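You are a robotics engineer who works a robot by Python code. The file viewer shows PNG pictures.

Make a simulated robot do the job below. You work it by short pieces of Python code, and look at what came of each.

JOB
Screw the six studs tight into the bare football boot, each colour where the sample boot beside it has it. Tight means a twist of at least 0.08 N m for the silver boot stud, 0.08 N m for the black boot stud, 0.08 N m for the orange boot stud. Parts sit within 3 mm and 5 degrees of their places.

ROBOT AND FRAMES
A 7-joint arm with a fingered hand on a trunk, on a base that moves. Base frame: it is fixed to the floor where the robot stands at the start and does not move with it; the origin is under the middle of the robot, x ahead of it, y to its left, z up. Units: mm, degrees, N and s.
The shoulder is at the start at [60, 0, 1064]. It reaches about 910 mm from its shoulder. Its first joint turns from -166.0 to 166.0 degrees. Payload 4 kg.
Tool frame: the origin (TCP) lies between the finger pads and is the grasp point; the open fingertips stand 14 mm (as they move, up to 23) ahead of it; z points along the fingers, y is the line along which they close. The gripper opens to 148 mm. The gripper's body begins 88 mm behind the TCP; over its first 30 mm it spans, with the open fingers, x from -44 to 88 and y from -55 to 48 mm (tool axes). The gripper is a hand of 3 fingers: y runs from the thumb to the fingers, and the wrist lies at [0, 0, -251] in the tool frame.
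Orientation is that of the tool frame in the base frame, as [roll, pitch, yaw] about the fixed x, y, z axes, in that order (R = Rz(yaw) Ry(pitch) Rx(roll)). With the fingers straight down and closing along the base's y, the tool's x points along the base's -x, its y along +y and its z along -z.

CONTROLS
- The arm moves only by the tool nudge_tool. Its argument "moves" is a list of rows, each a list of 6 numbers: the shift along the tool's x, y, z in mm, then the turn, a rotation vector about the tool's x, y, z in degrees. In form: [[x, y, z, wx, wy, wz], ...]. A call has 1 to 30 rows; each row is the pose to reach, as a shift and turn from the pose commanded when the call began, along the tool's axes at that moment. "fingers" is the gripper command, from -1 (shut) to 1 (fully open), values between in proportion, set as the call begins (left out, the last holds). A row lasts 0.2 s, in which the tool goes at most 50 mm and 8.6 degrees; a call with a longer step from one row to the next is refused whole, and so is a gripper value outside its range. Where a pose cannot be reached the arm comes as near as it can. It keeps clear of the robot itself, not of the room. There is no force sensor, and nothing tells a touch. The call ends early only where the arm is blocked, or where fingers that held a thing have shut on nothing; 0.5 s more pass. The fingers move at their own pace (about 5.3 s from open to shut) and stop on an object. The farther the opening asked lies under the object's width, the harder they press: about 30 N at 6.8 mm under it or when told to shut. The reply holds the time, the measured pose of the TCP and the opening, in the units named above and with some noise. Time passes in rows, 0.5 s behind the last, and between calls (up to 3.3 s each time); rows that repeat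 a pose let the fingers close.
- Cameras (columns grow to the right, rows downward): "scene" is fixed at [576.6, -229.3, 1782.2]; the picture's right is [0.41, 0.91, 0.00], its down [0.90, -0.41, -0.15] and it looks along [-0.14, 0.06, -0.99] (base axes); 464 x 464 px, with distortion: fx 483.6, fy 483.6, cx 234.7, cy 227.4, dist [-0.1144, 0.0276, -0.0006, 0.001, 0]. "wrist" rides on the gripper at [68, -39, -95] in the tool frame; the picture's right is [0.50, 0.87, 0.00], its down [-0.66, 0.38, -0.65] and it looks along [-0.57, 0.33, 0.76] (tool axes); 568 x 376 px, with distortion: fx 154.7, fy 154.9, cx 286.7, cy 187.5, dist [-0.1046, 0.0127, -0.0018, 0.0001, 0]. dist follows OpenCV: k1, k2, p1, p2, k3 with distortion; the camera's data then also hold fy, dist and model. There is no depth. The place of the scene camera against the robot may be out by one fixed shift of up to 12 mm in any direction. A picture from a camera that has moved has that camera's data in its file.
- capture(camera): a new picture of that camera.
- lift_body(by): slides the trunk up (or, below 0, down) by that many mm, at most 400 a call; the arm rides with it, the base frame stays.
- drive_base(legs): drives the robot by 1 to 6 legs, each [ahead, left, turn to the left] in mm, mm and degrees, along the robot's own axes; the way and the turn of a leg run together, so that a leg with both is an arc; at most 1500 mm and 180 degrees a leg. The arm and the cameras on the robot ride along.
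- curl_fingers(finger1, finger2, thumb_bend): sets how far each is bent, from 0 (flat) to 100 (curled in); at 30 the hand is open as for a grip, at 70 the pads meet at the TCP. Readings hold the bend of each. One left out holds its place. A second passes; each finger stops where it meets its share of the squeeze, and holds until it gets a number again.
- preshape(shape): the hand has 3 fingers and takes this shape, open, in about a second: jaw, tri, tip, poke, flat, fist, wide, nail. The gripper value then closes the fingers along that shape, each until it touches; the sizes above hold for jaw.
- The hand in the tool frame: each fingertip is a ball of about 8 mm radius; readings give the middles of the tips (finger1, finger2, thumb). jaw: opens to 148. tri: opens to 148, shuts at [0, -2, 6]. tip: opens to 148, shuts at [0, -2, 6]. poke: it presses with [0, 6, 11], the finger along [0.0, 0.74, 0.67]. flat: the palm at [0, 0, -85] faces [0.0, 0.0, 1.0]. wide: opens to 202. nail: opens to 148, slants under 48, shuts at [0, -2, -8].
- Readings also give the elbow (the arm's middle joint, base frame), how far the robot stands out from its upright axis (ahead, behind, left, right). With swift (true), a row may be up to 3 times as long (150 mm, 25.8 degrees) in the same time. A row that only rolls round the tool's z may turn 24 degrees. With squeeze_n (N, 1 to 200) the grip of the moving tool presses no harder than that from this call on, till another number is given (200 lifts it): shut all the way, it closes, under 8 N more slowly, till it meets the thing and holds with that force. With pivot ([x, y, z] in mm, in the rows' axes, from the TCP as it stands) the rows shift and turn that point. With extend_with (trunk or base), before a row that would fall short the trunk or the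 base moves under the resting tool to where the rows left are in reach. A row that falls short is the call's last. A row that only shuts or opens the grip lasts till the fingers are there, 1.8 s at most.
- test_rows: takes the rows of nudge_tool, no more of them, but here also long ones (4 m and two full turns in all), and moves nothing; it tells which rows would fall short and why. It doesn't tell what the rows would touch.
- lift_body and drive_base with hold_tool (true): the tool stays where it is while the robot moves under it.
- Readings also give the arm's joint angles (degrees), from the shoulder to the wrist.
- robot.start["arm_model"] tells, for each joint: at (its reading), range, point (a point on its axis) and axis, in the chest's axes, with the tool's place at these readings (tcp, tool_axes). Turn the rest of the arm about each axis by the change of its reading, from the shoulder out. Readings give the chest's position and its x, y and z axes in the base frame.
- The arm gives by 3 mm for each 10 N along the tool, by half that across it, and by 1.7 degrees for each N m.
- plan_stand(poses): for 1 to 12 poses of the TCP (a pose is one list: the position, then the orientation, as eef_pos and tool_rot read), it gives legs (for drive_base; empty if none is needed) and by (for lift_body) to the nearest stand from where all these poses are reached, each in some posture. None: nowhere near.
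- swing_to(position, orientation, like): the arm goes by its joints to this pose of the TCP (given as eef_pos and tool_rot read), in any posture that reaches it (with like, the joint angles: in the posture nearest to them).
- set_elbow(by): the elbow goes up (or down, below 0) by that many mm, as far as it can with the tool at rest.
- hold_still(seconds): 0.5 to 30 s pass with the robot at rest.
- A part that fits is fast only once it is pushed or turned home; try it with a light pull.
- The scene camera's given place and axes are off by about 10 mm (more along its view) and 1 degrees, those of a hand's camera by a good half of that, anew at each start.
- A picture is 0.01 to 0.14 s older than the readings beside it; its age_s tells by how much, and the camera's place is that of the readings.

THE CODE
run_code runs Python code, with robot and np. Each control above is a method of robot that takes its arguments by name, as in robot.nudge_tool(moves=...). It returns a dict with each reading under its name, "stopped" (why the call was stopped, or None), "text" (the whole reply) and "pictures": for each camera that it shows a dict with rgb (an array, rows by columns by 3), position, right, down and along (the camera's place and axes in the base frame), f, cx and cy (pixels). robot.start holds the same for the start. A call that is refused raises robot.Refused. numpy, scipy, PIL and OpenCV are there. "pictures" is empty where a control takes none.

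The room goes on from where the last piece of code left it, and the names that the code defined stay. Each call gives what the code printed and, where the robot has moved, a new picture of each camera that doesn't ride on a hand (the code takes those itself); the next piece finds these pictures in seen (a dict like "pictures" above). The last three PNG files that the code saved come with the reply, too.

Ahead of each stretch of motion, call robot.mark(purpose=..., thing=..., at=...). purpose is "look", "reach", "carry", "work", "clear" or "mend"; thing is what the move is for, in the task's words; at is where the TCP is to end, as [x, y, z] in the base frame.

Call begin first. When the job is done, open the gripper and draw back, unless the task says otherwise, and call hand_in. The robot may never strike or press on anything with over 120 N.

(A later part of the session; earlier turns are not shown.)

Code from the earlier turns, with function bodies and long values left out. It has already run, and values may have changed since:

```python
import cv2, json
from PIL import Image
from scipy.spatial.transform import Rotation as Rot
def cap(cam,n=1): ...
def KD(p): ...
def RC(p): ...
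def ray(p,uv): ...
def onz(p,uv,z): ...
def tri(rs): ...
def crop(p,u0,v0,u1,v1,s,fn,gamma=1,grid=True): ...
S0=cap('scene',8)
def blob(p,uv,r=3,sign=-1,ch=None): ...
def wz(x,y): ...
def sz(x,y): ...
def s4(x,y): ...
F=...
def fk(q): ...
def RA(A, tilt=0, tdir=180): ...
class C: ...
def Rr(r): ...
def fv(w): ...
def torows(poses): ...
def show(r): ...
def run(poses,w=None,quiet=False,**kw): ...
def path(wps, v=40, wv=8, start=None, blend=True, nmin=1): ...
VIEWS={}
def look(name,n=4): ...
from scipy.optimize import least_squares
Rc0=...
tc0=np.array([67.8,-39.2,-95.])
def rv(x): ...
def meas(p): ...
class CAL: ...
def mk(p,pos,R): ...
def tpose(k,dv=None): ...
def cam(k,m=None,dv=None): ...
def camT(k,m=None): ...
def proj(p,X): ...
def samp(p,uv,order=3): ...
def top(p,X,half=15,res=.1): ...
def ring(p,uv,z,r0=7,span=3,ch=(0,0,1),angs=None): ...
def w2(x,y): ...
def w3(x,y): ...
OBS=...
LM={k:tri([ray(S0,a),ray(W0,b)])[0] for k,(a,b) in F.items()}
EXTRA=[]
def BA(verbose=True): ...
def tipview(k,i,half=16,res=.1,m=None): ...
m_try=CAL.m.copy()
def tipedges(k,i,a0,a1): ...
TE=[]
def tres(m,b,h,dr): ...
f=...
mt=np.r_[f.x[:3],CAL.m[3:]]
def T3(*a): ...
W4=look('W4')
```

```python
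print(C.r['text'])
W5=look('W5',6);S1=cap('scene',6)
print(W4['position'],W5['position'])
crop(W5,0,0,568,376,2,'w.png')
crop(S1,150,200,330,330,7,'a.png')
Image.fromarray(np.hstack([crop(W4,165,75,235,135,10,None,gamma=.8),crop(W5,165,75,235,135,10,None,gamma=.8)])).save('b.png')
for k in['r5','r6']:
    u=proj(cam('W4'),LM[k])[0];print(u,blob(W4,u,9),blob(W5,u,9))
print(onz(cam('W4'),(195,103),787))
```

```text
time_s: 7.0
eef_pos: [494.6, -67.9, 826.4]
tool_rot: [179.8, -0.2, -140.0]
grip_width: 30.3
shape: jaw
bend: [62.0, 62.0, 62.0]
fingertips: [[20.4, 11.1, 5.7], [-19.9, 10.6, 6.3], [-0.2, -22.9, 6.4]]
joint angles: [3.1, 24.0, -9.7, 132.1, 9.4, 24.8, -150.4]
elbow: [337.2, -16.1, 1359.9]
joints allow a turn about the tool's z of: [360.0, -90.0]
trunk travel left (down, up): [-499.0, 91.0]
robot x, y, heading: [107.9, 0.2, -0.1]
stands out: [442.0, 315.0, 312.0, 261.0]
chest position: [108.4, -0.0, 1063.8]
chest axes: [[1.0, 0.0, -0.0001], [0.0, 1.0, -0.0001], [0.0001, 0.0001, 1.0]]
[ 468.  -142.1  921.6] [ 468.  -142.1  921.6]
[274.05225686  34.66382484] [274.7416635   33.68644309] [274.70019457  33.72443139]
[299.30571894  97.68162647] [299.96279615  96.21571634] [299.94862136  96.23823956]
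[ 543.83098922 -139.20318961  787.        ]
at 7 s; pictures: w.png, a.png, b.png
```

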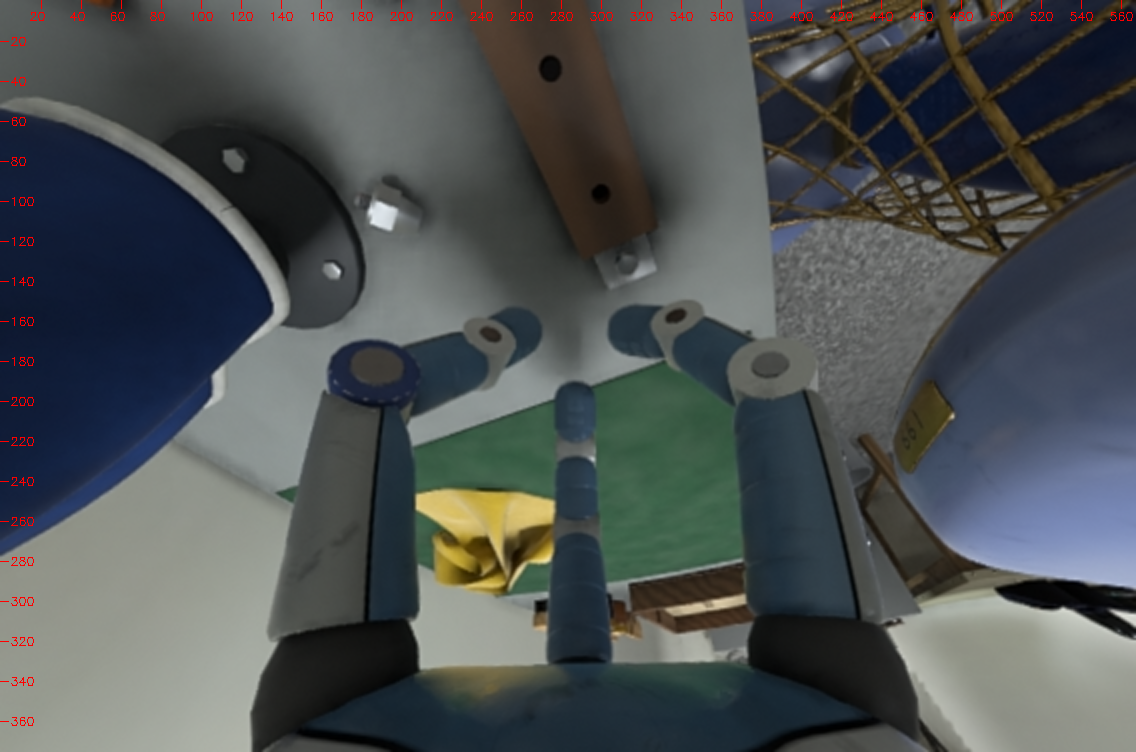

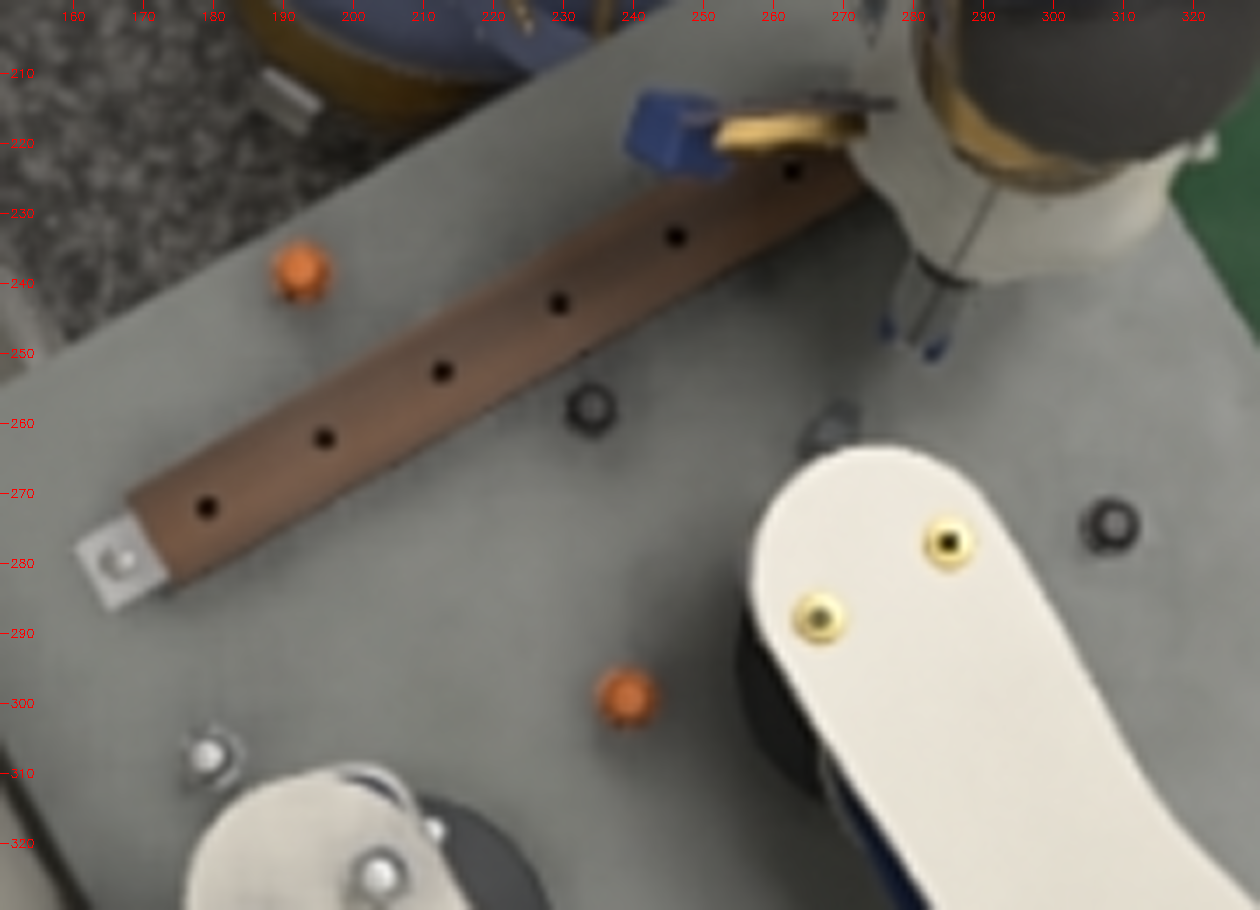

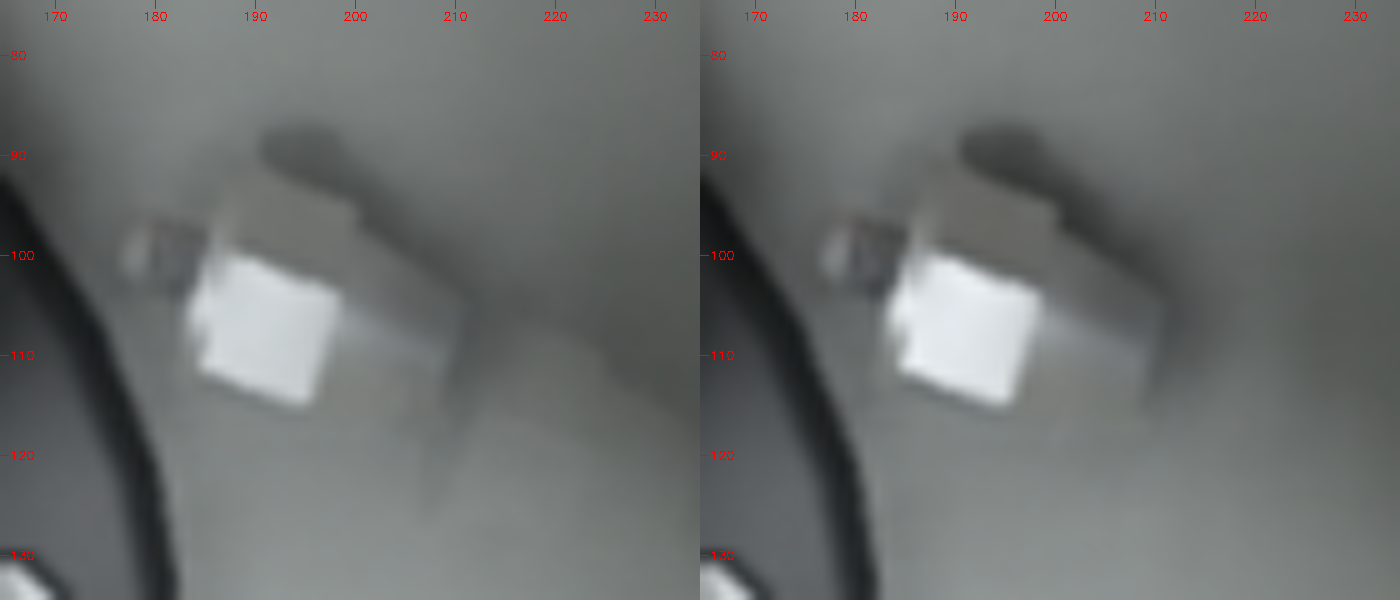

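```python
for k in['r5','r6']:
    u=proj(cam('W4'),LM[k])[0];u,rr,e=ring(cam('W5'),blob(W5,u,9),790,3.2,1.5,ch=(1,0,0));print(u,rr,e);OBS.append(('W5',k,u,.2))
LM['br']=np.array([476,-72,781.]);OBS+=[('W3','br',w3(1100,779),.4),('W2','br',w2(1111,513),.4),('S','br',sz(929,136),.4),('W5','br',(305,144.6),.5)]
BA()
def b5(x,y): return (165+(x-700)/10-.5,75+y/10-.5)
def studR(az,el,ph):
    # axis (flange -> tip) at azimuth az, elevation el; ph: hex roll
    return Rot.from_euler('ZYZ',[az,90-el,ph],degrees=True).as_matrix()
def wire(o,R,g):
    Rf,tf,Rh,h1,r1,r2,h2,Ls=g;L=[]
    a=np.radians(np.arange(0,361,10))
    for r_,z in[(Rf,0),(Rf,tf),(r1,h1),(r2,h2),(2.5,-Ls),(2.5,0)]: L.append(np.c_[r_*np.cos(a),r_*np.sin(a),0*a+z])
    a=np.radians(np.arange(30,391,60))
    L.append(np.c_[Rh*np.cos(a),Rh*np.sin(a),0*a+h1])
    for b in a[:6]: L.append(np.array([[Rh*np.cos(b),Rh*np.sin(b),tf],[Rh*np.cos(b),Rh*np.sin(b),h1]]))
    return [l@R.T+o for l in L]
def over(c,o,R,g,half=22,s=12,gamma=.8,extra=(),both=True):
    u,v=proj(c,o+R[:,2]*5)[0].round().astype(int);u0,v0=max(u-half,0),max(v-half,0)
    im=crop(c,u0,v0,u0+2*half,v0+2*half,s,None,gamma=gamma,grid=False).astype(float)
    lo,hi=np.percentile(im,[.5,97]);im=np.clip((im-lo)/(hi-lo)*235+10,0,255).astype(np.uint8);im0=im.copy()
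    for l in wire(o,R,g)+list(extra):
        P=((proj(c,l)-[u0,v0]+.5)*s*16).astype(np.int32);cv2.polylines(im,[P],False,(0,255,0),1,cv2.LINE_AA,4)
    cv2.putText(im0,f'{u0},{v0} x{s}',(3,14),0,.45,(255,0,0),1)
    return np.hstack([im0,im]) if both else im
c5=cam('W5')
pts=np.array([b5(927,252),b5(1043,295),b5(1012,407),b5(898,368),b5(1060,210)])
def rs(x):
    o=x[:3];R=studR(*x[3:6]);Rh,h1=x[6:8]
    def cn(a,z): return o+R@[Rh*np.cos(np.radians(a)),Rh*np.sin(np.radians(a)),z]
    P=[cn(150,1.5),cn(150,h1),cn(210,h1),cn(210,1.5),cn(90,h1)]
    return np.r_[(proj(c5,P)-pts).ravel(),(x[2]-788)*2,(x[4]+10)/5]
f=least_squares(rs,[550,-143,788,150,-10,0,8.5,10]);print(f.x.round(1),f.fun.round(1))
gS=[9,1.5,f.x[6],f.x[7],7,4.5,18,6]
Image.fromarray(np.vstack([over(c5,f.x[:3],studR(*f.x[3:6]),gS,24,14),over(mk(S1,cam('S')['position'],RC(cam('S'))),f.x[:3],studR(*f.x[3:6]),gS,12,28)])).save('a.png')
```

```text
[274.7374436   33.97359158] 3.3839437192425725 0.018092462634923923
[300.04401986  96.66363921] 3.2929285038520693 0.09154061907432065
mount [-4.53  0.8   6.98 -0.16  0.5   0.29] [0.83 0.89 1.   0.09 0.1  0.25] scene [ 8.59  8.04  2.18 -0.9  -0.31 -0.86] rms 0.4
W0 [ 0.24 -0.25  0.1  -0.02 -0.01 -0.01]
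W1 [-0.18  0.37 -0.1   0.02  0.02  0.02]
W2 [-0.31 -0.18  0.31  0.    0.    0.  ]
W3 [-0.08 -0.09 -0.47  0.01  0.   -0.  ]
W5 [ 0.32  0.15  0.14 -0.   -0.   -0.01]
br [475.43 -72.42 781.84] [0.92 1.37 2.73]
hB1 [ 716.23 -170.63  928.95] [1.36 1.39 1.45]
hB2 [ 711.83 -116.86  928.69] [1.37 1.38 1.43]
hO1 [ 771.48 -161.79  929.08] [1.48 1.56 1.51]
hO2 [ 767.57 -116.17  929.17] [1.47 1.56 1.5 ]
hS1 [ 590.36 -172.87  929.34] [1.21 1.07 1.41]
hS2 [ 587.12 -135.29  929.24] [1.18 1.03 1.24]
r1 [ 484.92 -313.45  790.37] [1.16 1.05 1.54]
r2 [ 481.36 -273.57  790.5 ] [1.07 1.   1.54]
r3 [ 478.06 -233.93  789.76] [1.   0.95 1.56]
r4 [ 474.73 -194.37  789.85] [0.92 0.9  1.41]
r5 [ 471.33 -154.26  789.35] [0.87 0.87 1.42]
r6 [ 467.87 -114.2   790.58] [0.85 0.87 1.62]
[ 550.1 -142.6  788.   130.4  -13.6   -5.3    8.9    9.4] [-0.3 -0.1 -0.6 -0.2 -0.  -0.   0.4  0.   0.7  0.2  0.  -0.7]
at 7 s; pictures: a.png
```

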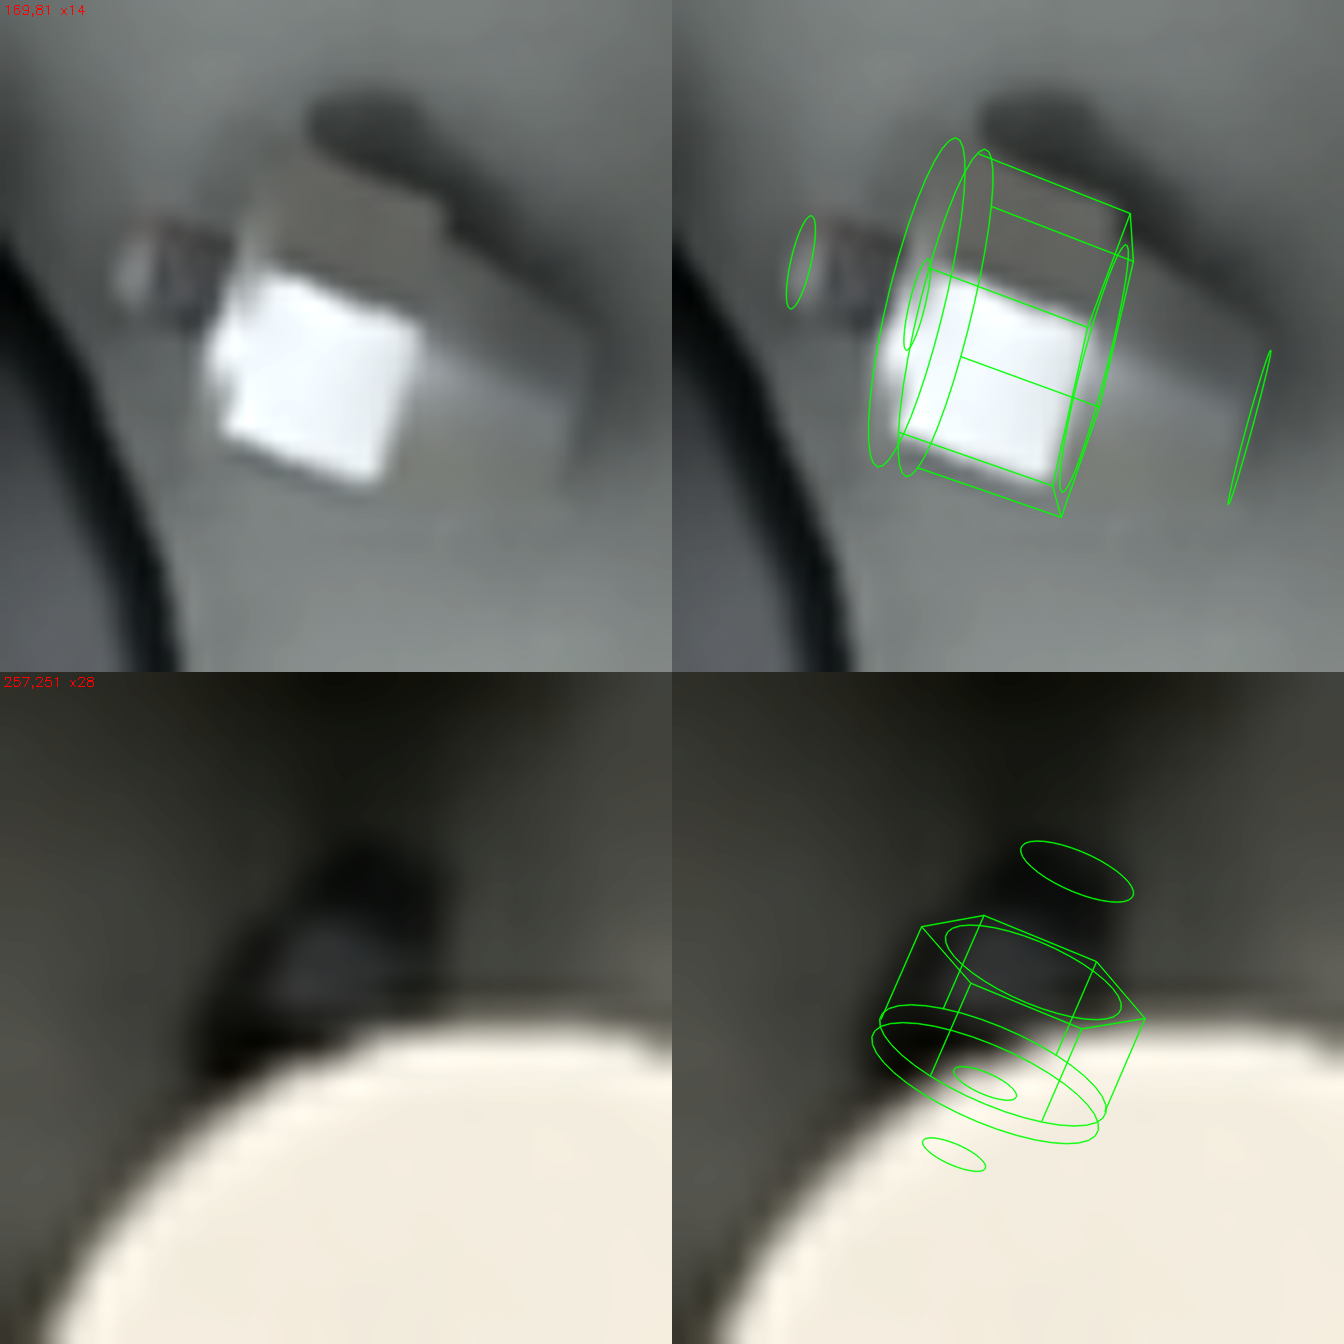

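```python
gS=[9,1.5,8.66,9.5,7,4.5,18,5];gB=[9,1.5,8.66,9.5,7,4.8,12,5];gO=[9,1.5,8.66,9.5,7,4.8,14.5,5]
ZT=778.5
ST={'b1':[506.9,-198.8,0,gB],'o2':[587.4,-226.2,0,gO],'o1':[433.6,-258.6,0,gO],'s1':[551.1,-341.8,0,gS],'b2':[603.5,-75.4,0,gB]}
def so(k): x,y,ph,g=ST[k];return np.array([x,y,ZT+5]),studR(0,90,ph),g
ims=[over(cam('W3'),*so('b1'),15,12),over(cam('W3'),*so('o2'),15,12),over(cam('W2'),*so('b1'),10,18),over(cam('W2'),*so('o1'),10,18),over(cam('W2'),*so('o2'),10,18),over(cam('W2'),*so('b2'),10,18)]
Image.fromarray(np.vstack([np.hstack(ims[i:i+2]) for i in(0,2,4)])).save('a.png')
def toppic(k,X,half=15,res=.08):
    im=top(cam(k),X,half,res);lo,hi=np.percentile(im,[.5,85]);im=np.clip((im-lo)/(hi-lo),0,1)**.7*255;return im.astype(np.uint8)
Image.fromarray(np.hstack([toppic('W3',so('b1')[0]+[0,0,9.5]),toppic('W3',so('o2')[0]+[0,0,9.5]),toppic('W2',so('o1')[0]+[0,0,9.5])])).save('b.png')
im=top(cam('S'),[600,-200,929],220,.4).astype(np.uint8).copy()
for x in range(400,821,20):
    cv2.line(im,(int((x-380)/.4),0),(int((x-380)/.4),10),(255,0,0),1);cv2.putText(im,str(x),(int((x-380)/.4)-12,22),0,.4,(255,0,0),1)
for y in range(-400,21,20):
    cv2.line(im,(0,int((20-y)/.4)),(10,int((20-y)/.4)),(255,0,0),1);cv2.putText(im,str(y),(12,int((20-y)/.4)+4),0,.4,(255,0,0),1)
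Image.fromarray(im).save('w.png')
```

```text
at 7 s; pictures: a.png, b.png, w.png
```

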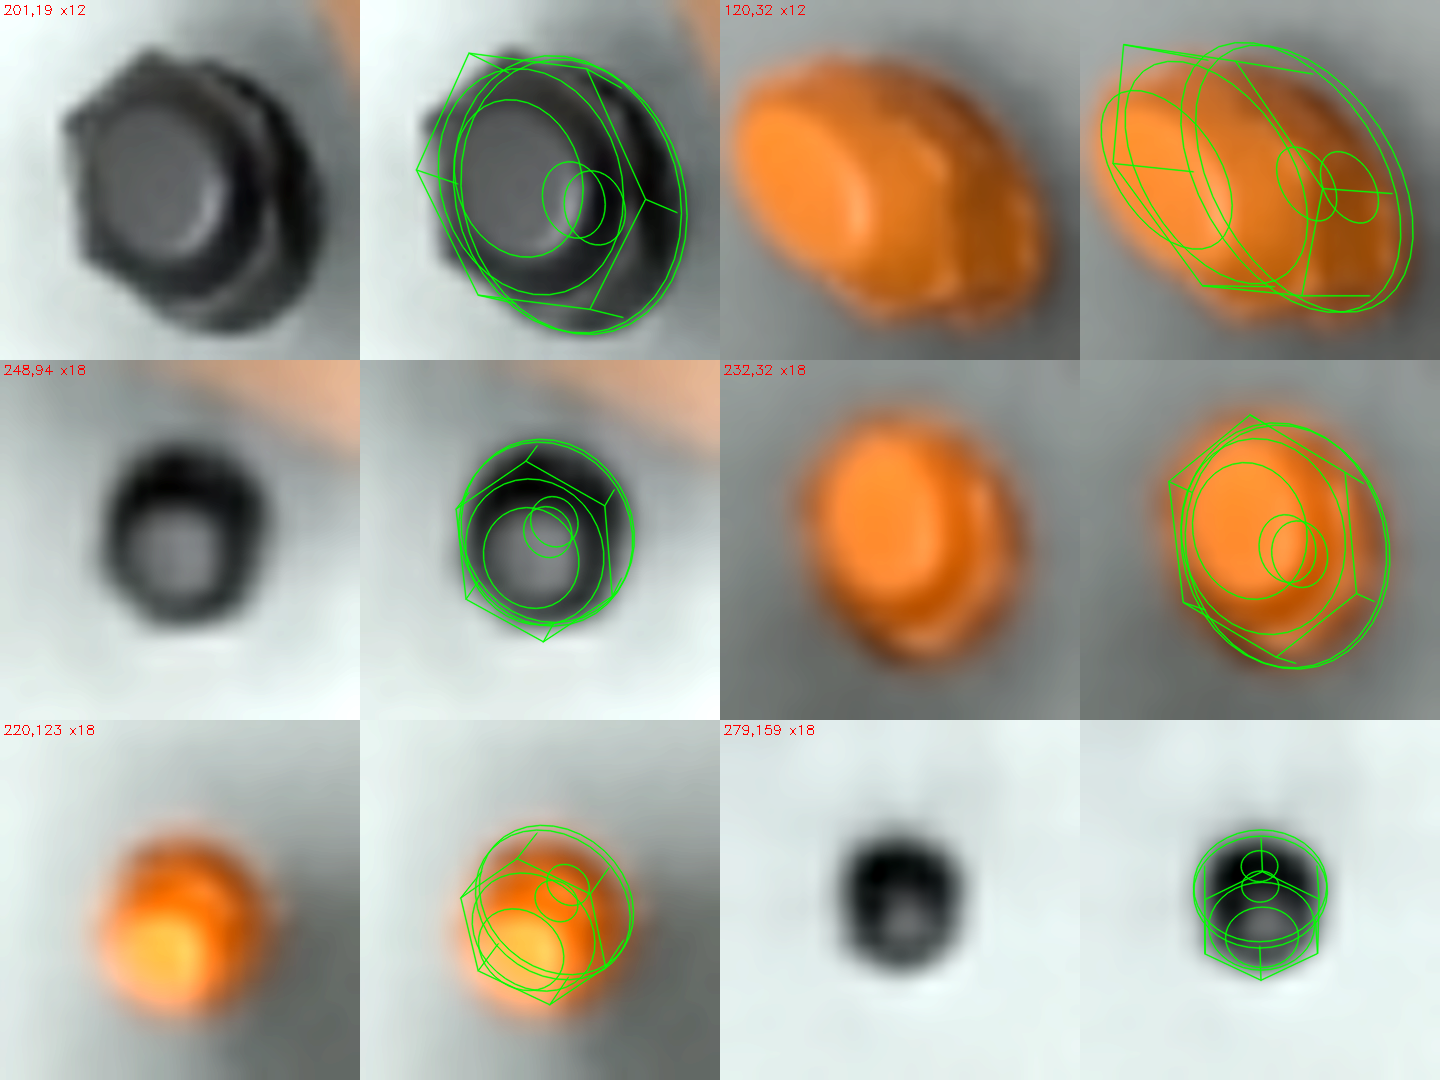

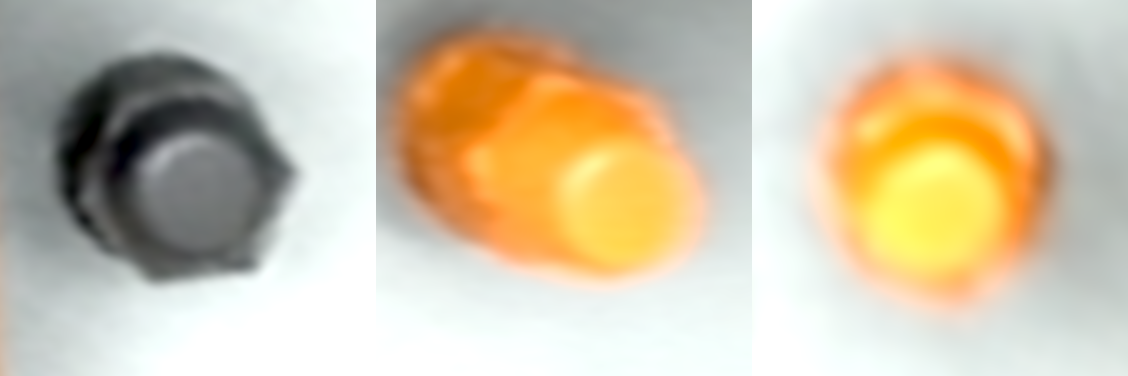

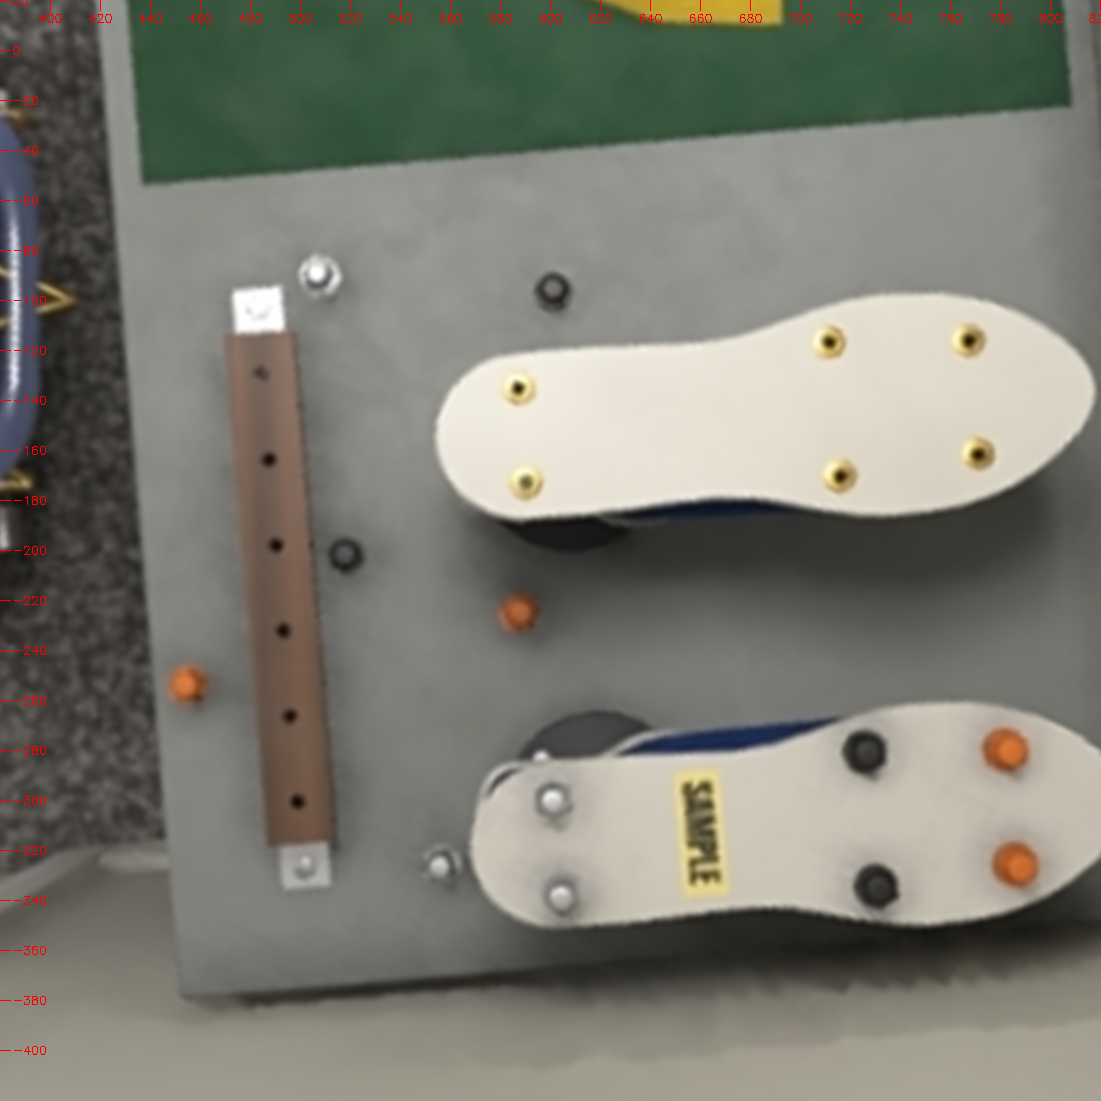

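```python
def faces(c,o,R,g):
    Rf,tf,Rh,h1,r1,r2,h2,Ls=g;e=R.T@(c['position']-o);Fs=[]
    a=np.radians(np.arange(0,360,7.5))
    def cir(r_,z,a=a): return np.c_[r_*np.cos(a),r_*np.sin(a),0*a+z]
    Fs.append((1,np.r_[cir(2.5,-Ls),cir(2.5,0)]));Fs.append((2,np.r_[cir(Rf,0),cir(Rf,tf)]));Fs.append((3,cir(Rf,tf)))
    for i in range(6):
        n=np.radians(60*i);b=np.array([n-np.pi/6,n+np.pi/6])
        if e[0]*np.cos(n)+e[1]*np.sin(n)>Rh*.866: Fs.append((4+i,np.r_[cir(Rh,tf,b),cir(Rh,h1,b)]))
    Fs.append((10,cir(Rh,h1,np.radians(np.arange(30,390,60)))))
    a0=np.arctan2(e[1],e[0])
    for i in sorted(range(8),key=lambda i:np.cos(i*np.pi/4)):
        b=a0+np.radians(np.linspace(45*i-22.5,45*i+22.5,7));Fs.append((11+i,np.r_[cir(r1,h1,b),cir(r2,h2,b)]))
    Fs.append((19,cir(r2,h2)));Fs.append((20,cir(r2-1,h2)))
    return [(i,P@R.T+o) for i,P in Fs]
def render(c,o,R,g,box,ss=8,sig=.6):
    u0,v0,u1,v1=box;L=np.zeros(((v1-v0)*ss,(u1-u0)*ss),np.uint8)
    for i,P in faces(c,o,R,g):
        q=(((proj(c,P)-[u0,v0]+.5)*ss-.5)*16).round().astype(np.int32)
        cv2.fillConvexPoly(L,cv2.convexHull(q),i,cv2.LINE_8,4)
    return np.stack([cv2.GaussianBlur((L==i).reshape(v1-v0,ss,u1-u0,ss).mean((1,3)),(0,0),sig) for i in range(21)],-1)
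def fmask(k,box,pad=1.0):
    c=camT(k);u0,v0,u1,v1=box;U,V=np.meshgrid(np.arange(u0,u1),np.arange(v0,v1));K,D=KD(c)
    x=cv2.undistortPointsIter(np.c_[U.ravel(),V.ravel()].astype(float)[:,None],K,D,None,None,(3,30,1e-7))[:,0]
    d=np.c_[x,np.ones(len(x))]@RC(c).T;d/=np.linalg.norm(d,axis=1)[:,None];M=[]
    for X in np.array(c['r']['fingertips']):
        u=np.r_[X[:2]/np.hypot(*X[:2]),0];m=np.zeros(len(d),bool)
        for t in np.linspace(0,25,8): m|=np.linalg.norm(np.cross(X+t*(.68*u-[0,0,.73])-c['position'],d),axis=1)<9.2+pad
        M.append(m.reshape(U.shape))
    return M
def prep(k,o,R,g,grow=3,held=False):
    c=cam(k);P=proj(c,np.vstack(wire(o,R,g)));lo=np.maximum(np.floor(P.min(0)).astype(int)-grow-2,0);hi=np.minimum(np.ceil(P.max(0)).astype(int)+grow+3,c['rgb'].shape[1::-1])
    box=(lo[0],lo[1],hi[0],hi[1]);A=render(c,o,R,g,box);fg=(A[...,0]<.5).astype(np.uint8)
    m=cv2.dilate(fg,cv2.getStructuringElement(cv2.MORPH_ELLIPSE,(2*grow+1,)*2))>0
    f2=np.zeros(m.shape)
    if k!='S':
        M=fmask(k,box);m&=~(M[0]|M[2]);inner=fmask(k,box,-1.8)[1];f2=inner.astype(float);m&=~(M[1]&~inner&(A[...,0]>.02))
    return c,box,m,c['rgb'][box[1]:box[3],box[0]:box[2]],f2
def rres(pp,o,R,g,img=False):
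    c,box,m,I,f2=pp;A=render(c,o,R,g,box);h,w=m.shape;U,V=np.meshgrid(np.linspace(-1,1,w),np.linspace(-1,1,h));b=A[...,0]*(1-f2)
    A=np.concatenate([A,np.stack([b*U,b*V,b*U*U,b*U*V,b*V*V,A[...,0]*f2],-1)],-1)
    Y=I@np.array([[.3,.59,.11],[.1,-.05,-.05]]).T;mu=Y[m].mean(0);Am=A[m]
    co=np.linalg.solve(Am.T@Am+.02*np.eye(Am.shape[1]),Am.T@(Y[m]-mu))
    if img: return (A@co+mu)[...,0]*m,Y[...,0]
    return (Am@co+mu-Y[m]).ravel()
def gn(fun,x0,st,it=12):
    x=np.array(x0,float);st=np.array(st,float);r0=fun(x);lam=.01
    for _ in range(it):
        J=np.array([(fun(x+e*st)-fun(x-e*st))/2 for e in np.eye(len(x))]).T;H=J.T@J;ok=False
        for t in range(5):
            dx=-np.linalg.solve(H+lam*np.diag(np.diag(H))+1e-9*np.eye(len(x)),J.T@r0);r1=fun(x+dx*st)
            if r1@r1<r0@r0: x=x+dx*st;r0=r1;lam/=3;ok=True;break
            lam*=6
        if not ok or np.abs(dx).max()<.05: break
    return x,np.sqrt(np.mean(r0**2)),np.sqrt(np.diag(np.linalg.pinv(H))*np.mean(r0**2))*st*2
def fitfull(k,views,ph):
    x,y,_,g=ST[k];o=np.array([x,y,ZT+5]);pps=[prep(v,o,studR(0,90,ph),g) for v in views]
    def gg(p): return [p[1],1.5,p[2],p[3],p[4],p[5],p[6],5]
    def fun(p): return np.concatenate([rres(pp,np.r_[p[7+2*i:9+2*i],ZT+5],studR(0,90,p[0]),gg(p)) for i,pp in enumerate(pps)])
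    p,e,sd=gn(fun,[ph,9,8.66,8,7,g[5],g[6]]+[x,y]*len(views),[2,.15,.15,.3,.15,.15,.3]+[.15]*2*len(views))
    print(k,p.round(2),e,sd.round(2));return over(cam(views[0]),np.r_[p[7:9],ZT+5],studR(0,90,p[0]),gg(p),15,12)
ST['s2']=[494.6,-68.6,5,gS]
Image.fromarray(np.vstack([np.hstack([fitfull('b1',['W3','W2'],37),fitfull('o2',['W3','W2'],18)]),np.hstack([fitfull('o1',['W2','W1'],5),fitfull('s2',['W3'],5)])])).save('a.png')
```

```text
b1 [  37.89    8.83    8.75    8.63    7.02    4.56    9.49  507.17 -198.69
  506.54 -198.55] 2.2917320842050297 [0.48 0.03 0.04 0.24 0.08 0.1  0.29 0.06 0.05 0.11 0.07]
o2 [  18.37    8.75    8.55   10.71    7.39    5.04   15.23  587.45 -224.94
  587.75 -225.17] 2.6628038588454723 [0.85 0.09 0.06 0.21 0.11 0.08 0.2  0.13 0.08 0.2  0.14]
o1 [   1.28    7.86    8.     10.44    7.27    4.45   12.92  433.58 -259.17
  432.33 -259.01] 1.8297440211849443 [1.34 0.14 0.17 0.72 0.12 0.1  0.57 0.08 0.14 0.35 0.24]
s2 [  6.38   7.66   9.09  12.15   6.79   3.93  19.33 494.01 -69.72] 3.375145438214185 [0.9  1.27 0.11 0.38 0.12 0.13 0.39 0.08 0.18]
at 7 s; pictures: a.png
```

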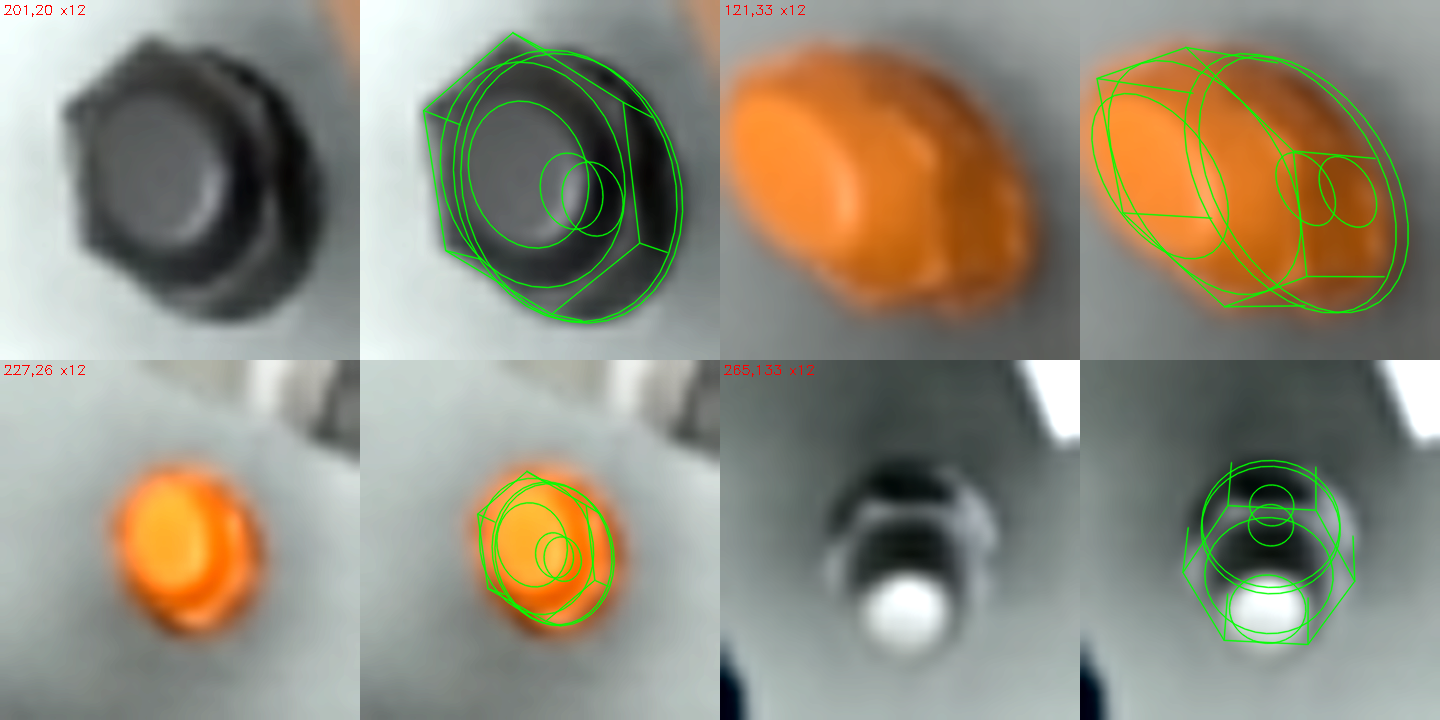

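```python
gB=[8.9,1.5,8.7,8.5,7,4.8,12,5];gO=[8.9,1.5,8.7,9,7,4.8,15,5]
robot.mark(purpose='reach',thing='orange boot stud',at=[434,-259,797])
ps=path([([485,-100,850],RA(240)),([442,-235,850],RA(192)),([434.3,-259.5,826],RA(185))])
print(robot.test_rows(moves=torows(ps))['text'])
r=run(ps)
W6=look('W6');print(meas(W6)[0])
crop(W6,0,0,568,376,2,'w.png')
ST['o1']=[433.6,-259,3,gO]
Image.fromarray(over(cam('W6'),*so('o1'),24,14)).save('a.png')
```

```text
every row is in reach
fingertips at the last pose, as now bent (base frame): [[420.0, -241.0, 821.0], [456.0, -258.0, 820.0], [424.0, -280.0, 820.0]]
t 9.6 pos [432.8, -259.6, 826.0] err [-1.5 -0.1  0. ] rerr [0.18 0.14 0.1 ] w 30.3 tips [[20.4, 11.1, 5.7], [-19.9, 10.6, 6.3], [-0.2, -22.9, 6.4]] q [22.5, 30.0, -25.5, 124.5, 25.1, 30.6, -131.9] stop None
[ 432.57364827 -259.61245665  826.20179622]
at 10 s; pictures: scene, w.png, a.png
```

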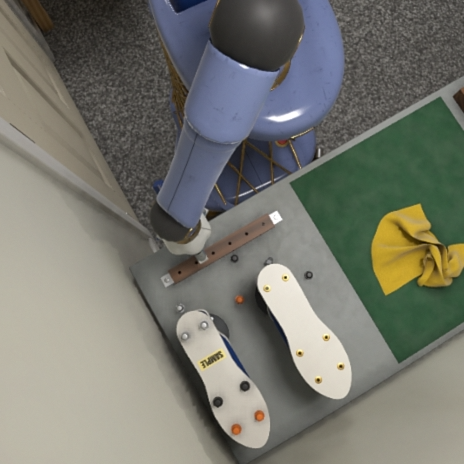

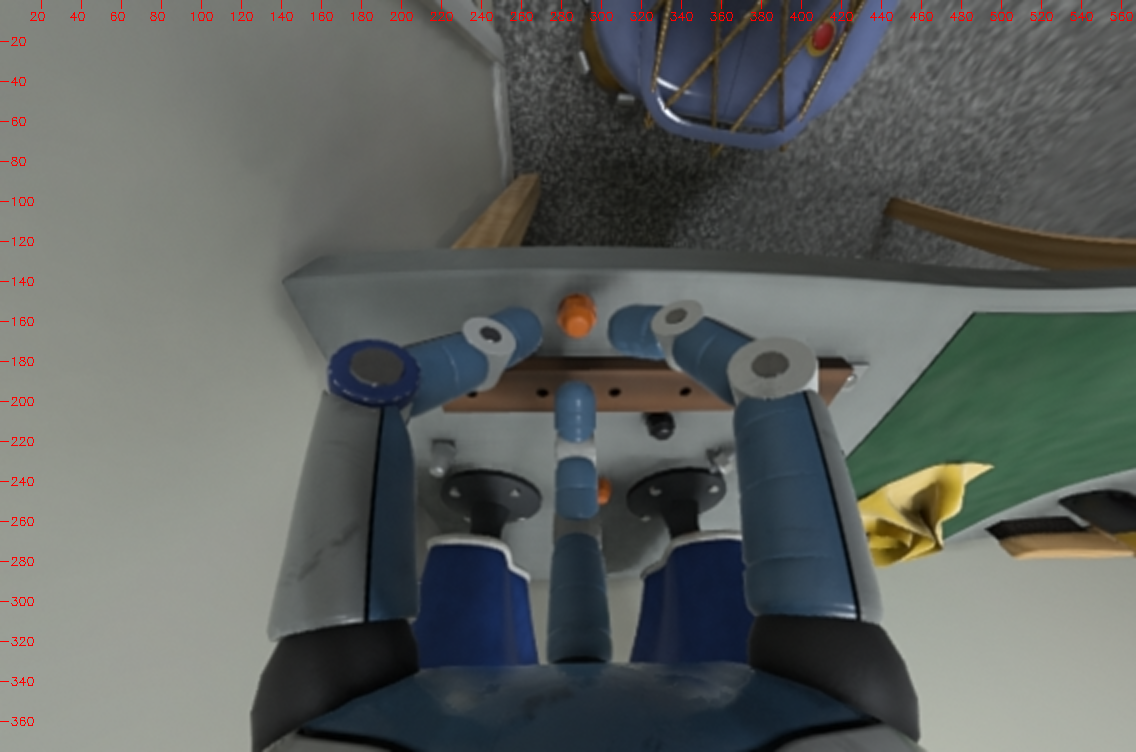

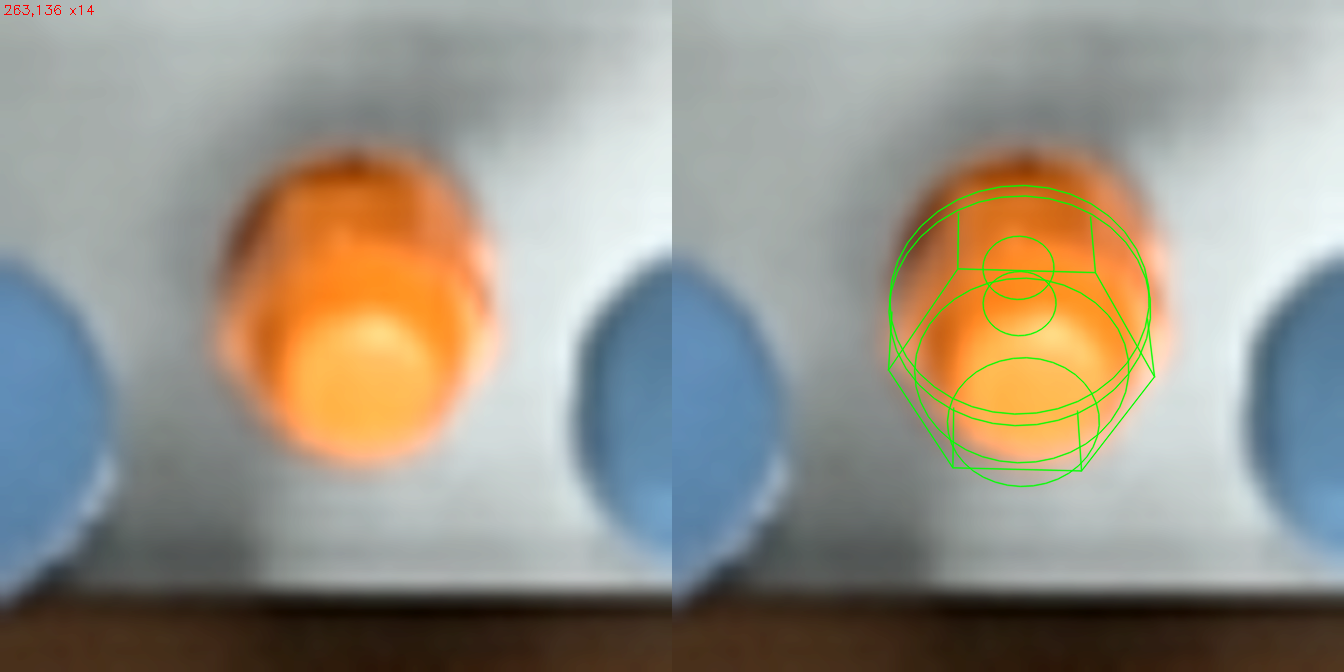

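```python
for k in['r2','r3','r4','r5']:
    u0=proj(cam('W6'),LM[k])[0]
    if k=='r5':break
    u=blob(W6,u0,5);print(k,u0,u);OBS.append(('W6',k,u,.15))
LM['o1t']=np.array([433.6,-258.4,798.5]);LM['b1t']=np.array([506.9,-198.2,794.9]);LM['o2t']=np.array([587.4,-225.5,798.])
OBS+=[('S','o1t',sz(301,269),.3),('W2','o1t',w2(706,105),.3),('W6','o1t',(263+362/14-.5,136+388/14-.5),.3),
('S','b1t',sz(592,407),.3),('W2','b1t',w2(790,422),.3),('W3','b1t',(201+157/12-.5,19+181/12-.5),.3),('S','o2t',sz(628,698),.3),('W2','o2t',w2(647,577),.3),('W3','o2t',w3(100,215),.3)]
BA()
Image.fromarray(np.vstack([np.hstack([over(cam('W6'),*so('o1'),15,12),over(cam('W6'),*so('b1'),15,12)]),np.hstack([over(cam('W6'),*so('s1'),15,12),over(cam('W6'),f.x[:3],studR(*f.x[3:6]),gS,15,12)])])).save('a.png')
lie=f.x.copy()
print(T3(('S',s4(40,315)),('W6',(141,139)),('W0',wz(222,75))))
print(T3(('S',(289.5,182.5)),('W6',(487,156)),('W2',(361.5,106.5))))
```

```text
r2 [270.48376694 197.03826235] [270.82535923 195.82318303]
r3 [305.89117946 196.42988413] [306.91520075 195.63157424]
r4 [340.37405144 196.18372522] [342.18491004 195.30841555]
mount [-4.92  1.79  6.97 -0.12  0.52  0.54] [0.59 0.75 1.   0.08 0.09 0.2 ] scene [14.38  8.43  0.56 -0.87  0.11 -1.04] rms 0.52
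W0 [ 0.27 -0.08  0.16 -0.01 -0.02 -0.  ]
W1 [-0.29  0.35 -0.14  0.02  0.02  0.02]
W2 [-0.86 -0.48  0.5  -0.02  0.01  0.  ]
W3 [-0.04  0.03 -0.52  0.02  0.01 -0.  ]
W5 [ 0.18  0.2   0.26 -0.   -0.   -0.01]
W6 [ 0.61 -0.06 -0.26 -0.   -0.   -0.01]
b1t [ 505.65 -197.49  795.8 ] [0.88 0.82 1.89]
br [474.71 -71.42 782.28] [0.77 1.25 2.71]
hB1 [ 715.71 -170.39  928.53] [1.29 1.4  1.35]
hB2 [ 711.47 -116.7   928.39] [1.28 1.39 1.35]
hO1 [ 770.77 -161.76  928.66] [1.42 1.57 1.39]
hO2 [ 767.   -116.24  928.85] [1.41 1.57 1.41]
hS1 [ 590.14 -172.2   928.93] [1.1  1.06 1.37]
hS2 [ 587.07 -134.52  928.66] [1.05 1.01 1.2 ]
o1t [ 432.17 -257.69  798.34] [0.86 0.74 1.42]
o2t [ 585.72 -225.29  798.62] [1.1  1.01 1.52]
r1 [ 483.49 -312.04  790.88] [1.   0.85 1.44]
r2 [ 480.11 -272.41  790.72] [0.93 0.79 1.26]
r3 [ 476.88 -232.64  790.78] [0.84 0.73 1.24]
r4 [ 473.57 -192.93  791.03] [0.74 0.68 1.2 ]
r5 [ 470.38 -153.07  790.11] [0.7  0.67 1.39]
r6 [ 467.07 -113.21  791.57] [0.68 0.69 1.57]
(array([ 428.3, -405.7,  774.9]), array([1.24, 1.52, 0.32]))
(array([410.2, -21.8, 780.3]), array([0.75, 0.31, 0.57]))
at 10 s; pictures: a.png
```

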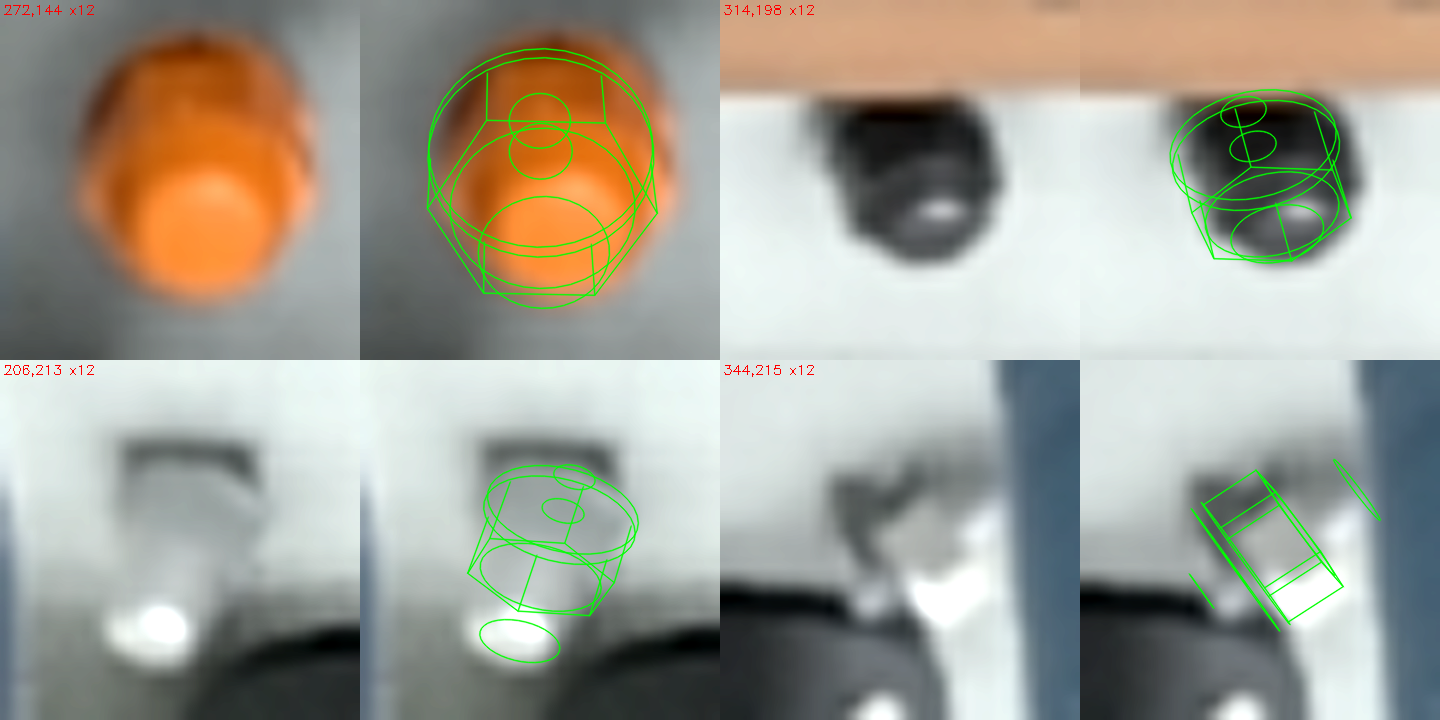

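```python
def fitup(k,o,ph,g,phs=(0,),fixph=False):
    best=None;o=np.array(o,float)
    for d in phs:
        p=np.r_[o[:2],ph+d]
        for _ in range(2):
            pp=prep(k,np.r_[p[:2],o[2]],studR(0,90,p[2]),g)
            p,e,sd=gn(lambda p:rres(pp,np.r_[p[:2],o[2]],studR(0,90,p[2]),g),p,[.2,.2,2.5])
        if len(phs)>1: print('  ',p.round(2),round(e,2))
        if best is None or e<best[1]: best=(p,e,sd)
    print(k,'fit',best[0].round(2),round(best[1],2),best[2].round(2),'tool',tpose(k)[0].round(2));return best[0]
p=fitup('W6',[432.2,-257.7,783.5],3,gO)
d=np.r_[p[:2],797]-tpose('W6')[0];print(d)
r=run(path([(C.p+[d[0],d[1],-10],RA(185)),(C.p+d,RA(185))],v=15))
W7=look('W7')
p7=fitup('W7',np.r_[p[:2],783.5],p[2],gO)
Image.fromarray(np.vstack([over(cam('W6'),np.r_[p[:2],783.5],studR(0,90,p[2]),gO,24,12),over(cam('W7'),np.r_[p7[:2],783.5],studR(0,90,p7[2]),gO,24,12)])).save('a.png')
```

```text
W6 fit [ 431.13 -258.01    8.24] 4.01 [0.08 0.05 1.27] tool [ 433.18 -259.67  825.94]
[ -2.05202965   1.65743253 -28.94242648]
t 10.4 pos [430.6, -256.3, 797.3] err [-1.6  1.5  0.2] rerr [0.13 0.05 0.1 ] w 30.2 tips [[20.4, 11.1, 5.7], [-17.9, 10.3, 4.4], [-0.2, -22.9, 6.4]] q [24.5, 33.9, -23.1, 125.2, 29.6, 26.3, -135.9] stop None
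W7 fit [ 432.82 -256.64   12.38] 3.74 [0.07 0.05 1.29] tool [ 431.43 -256.6   797.74]
at 10 s; pictures: scene, a.png
```

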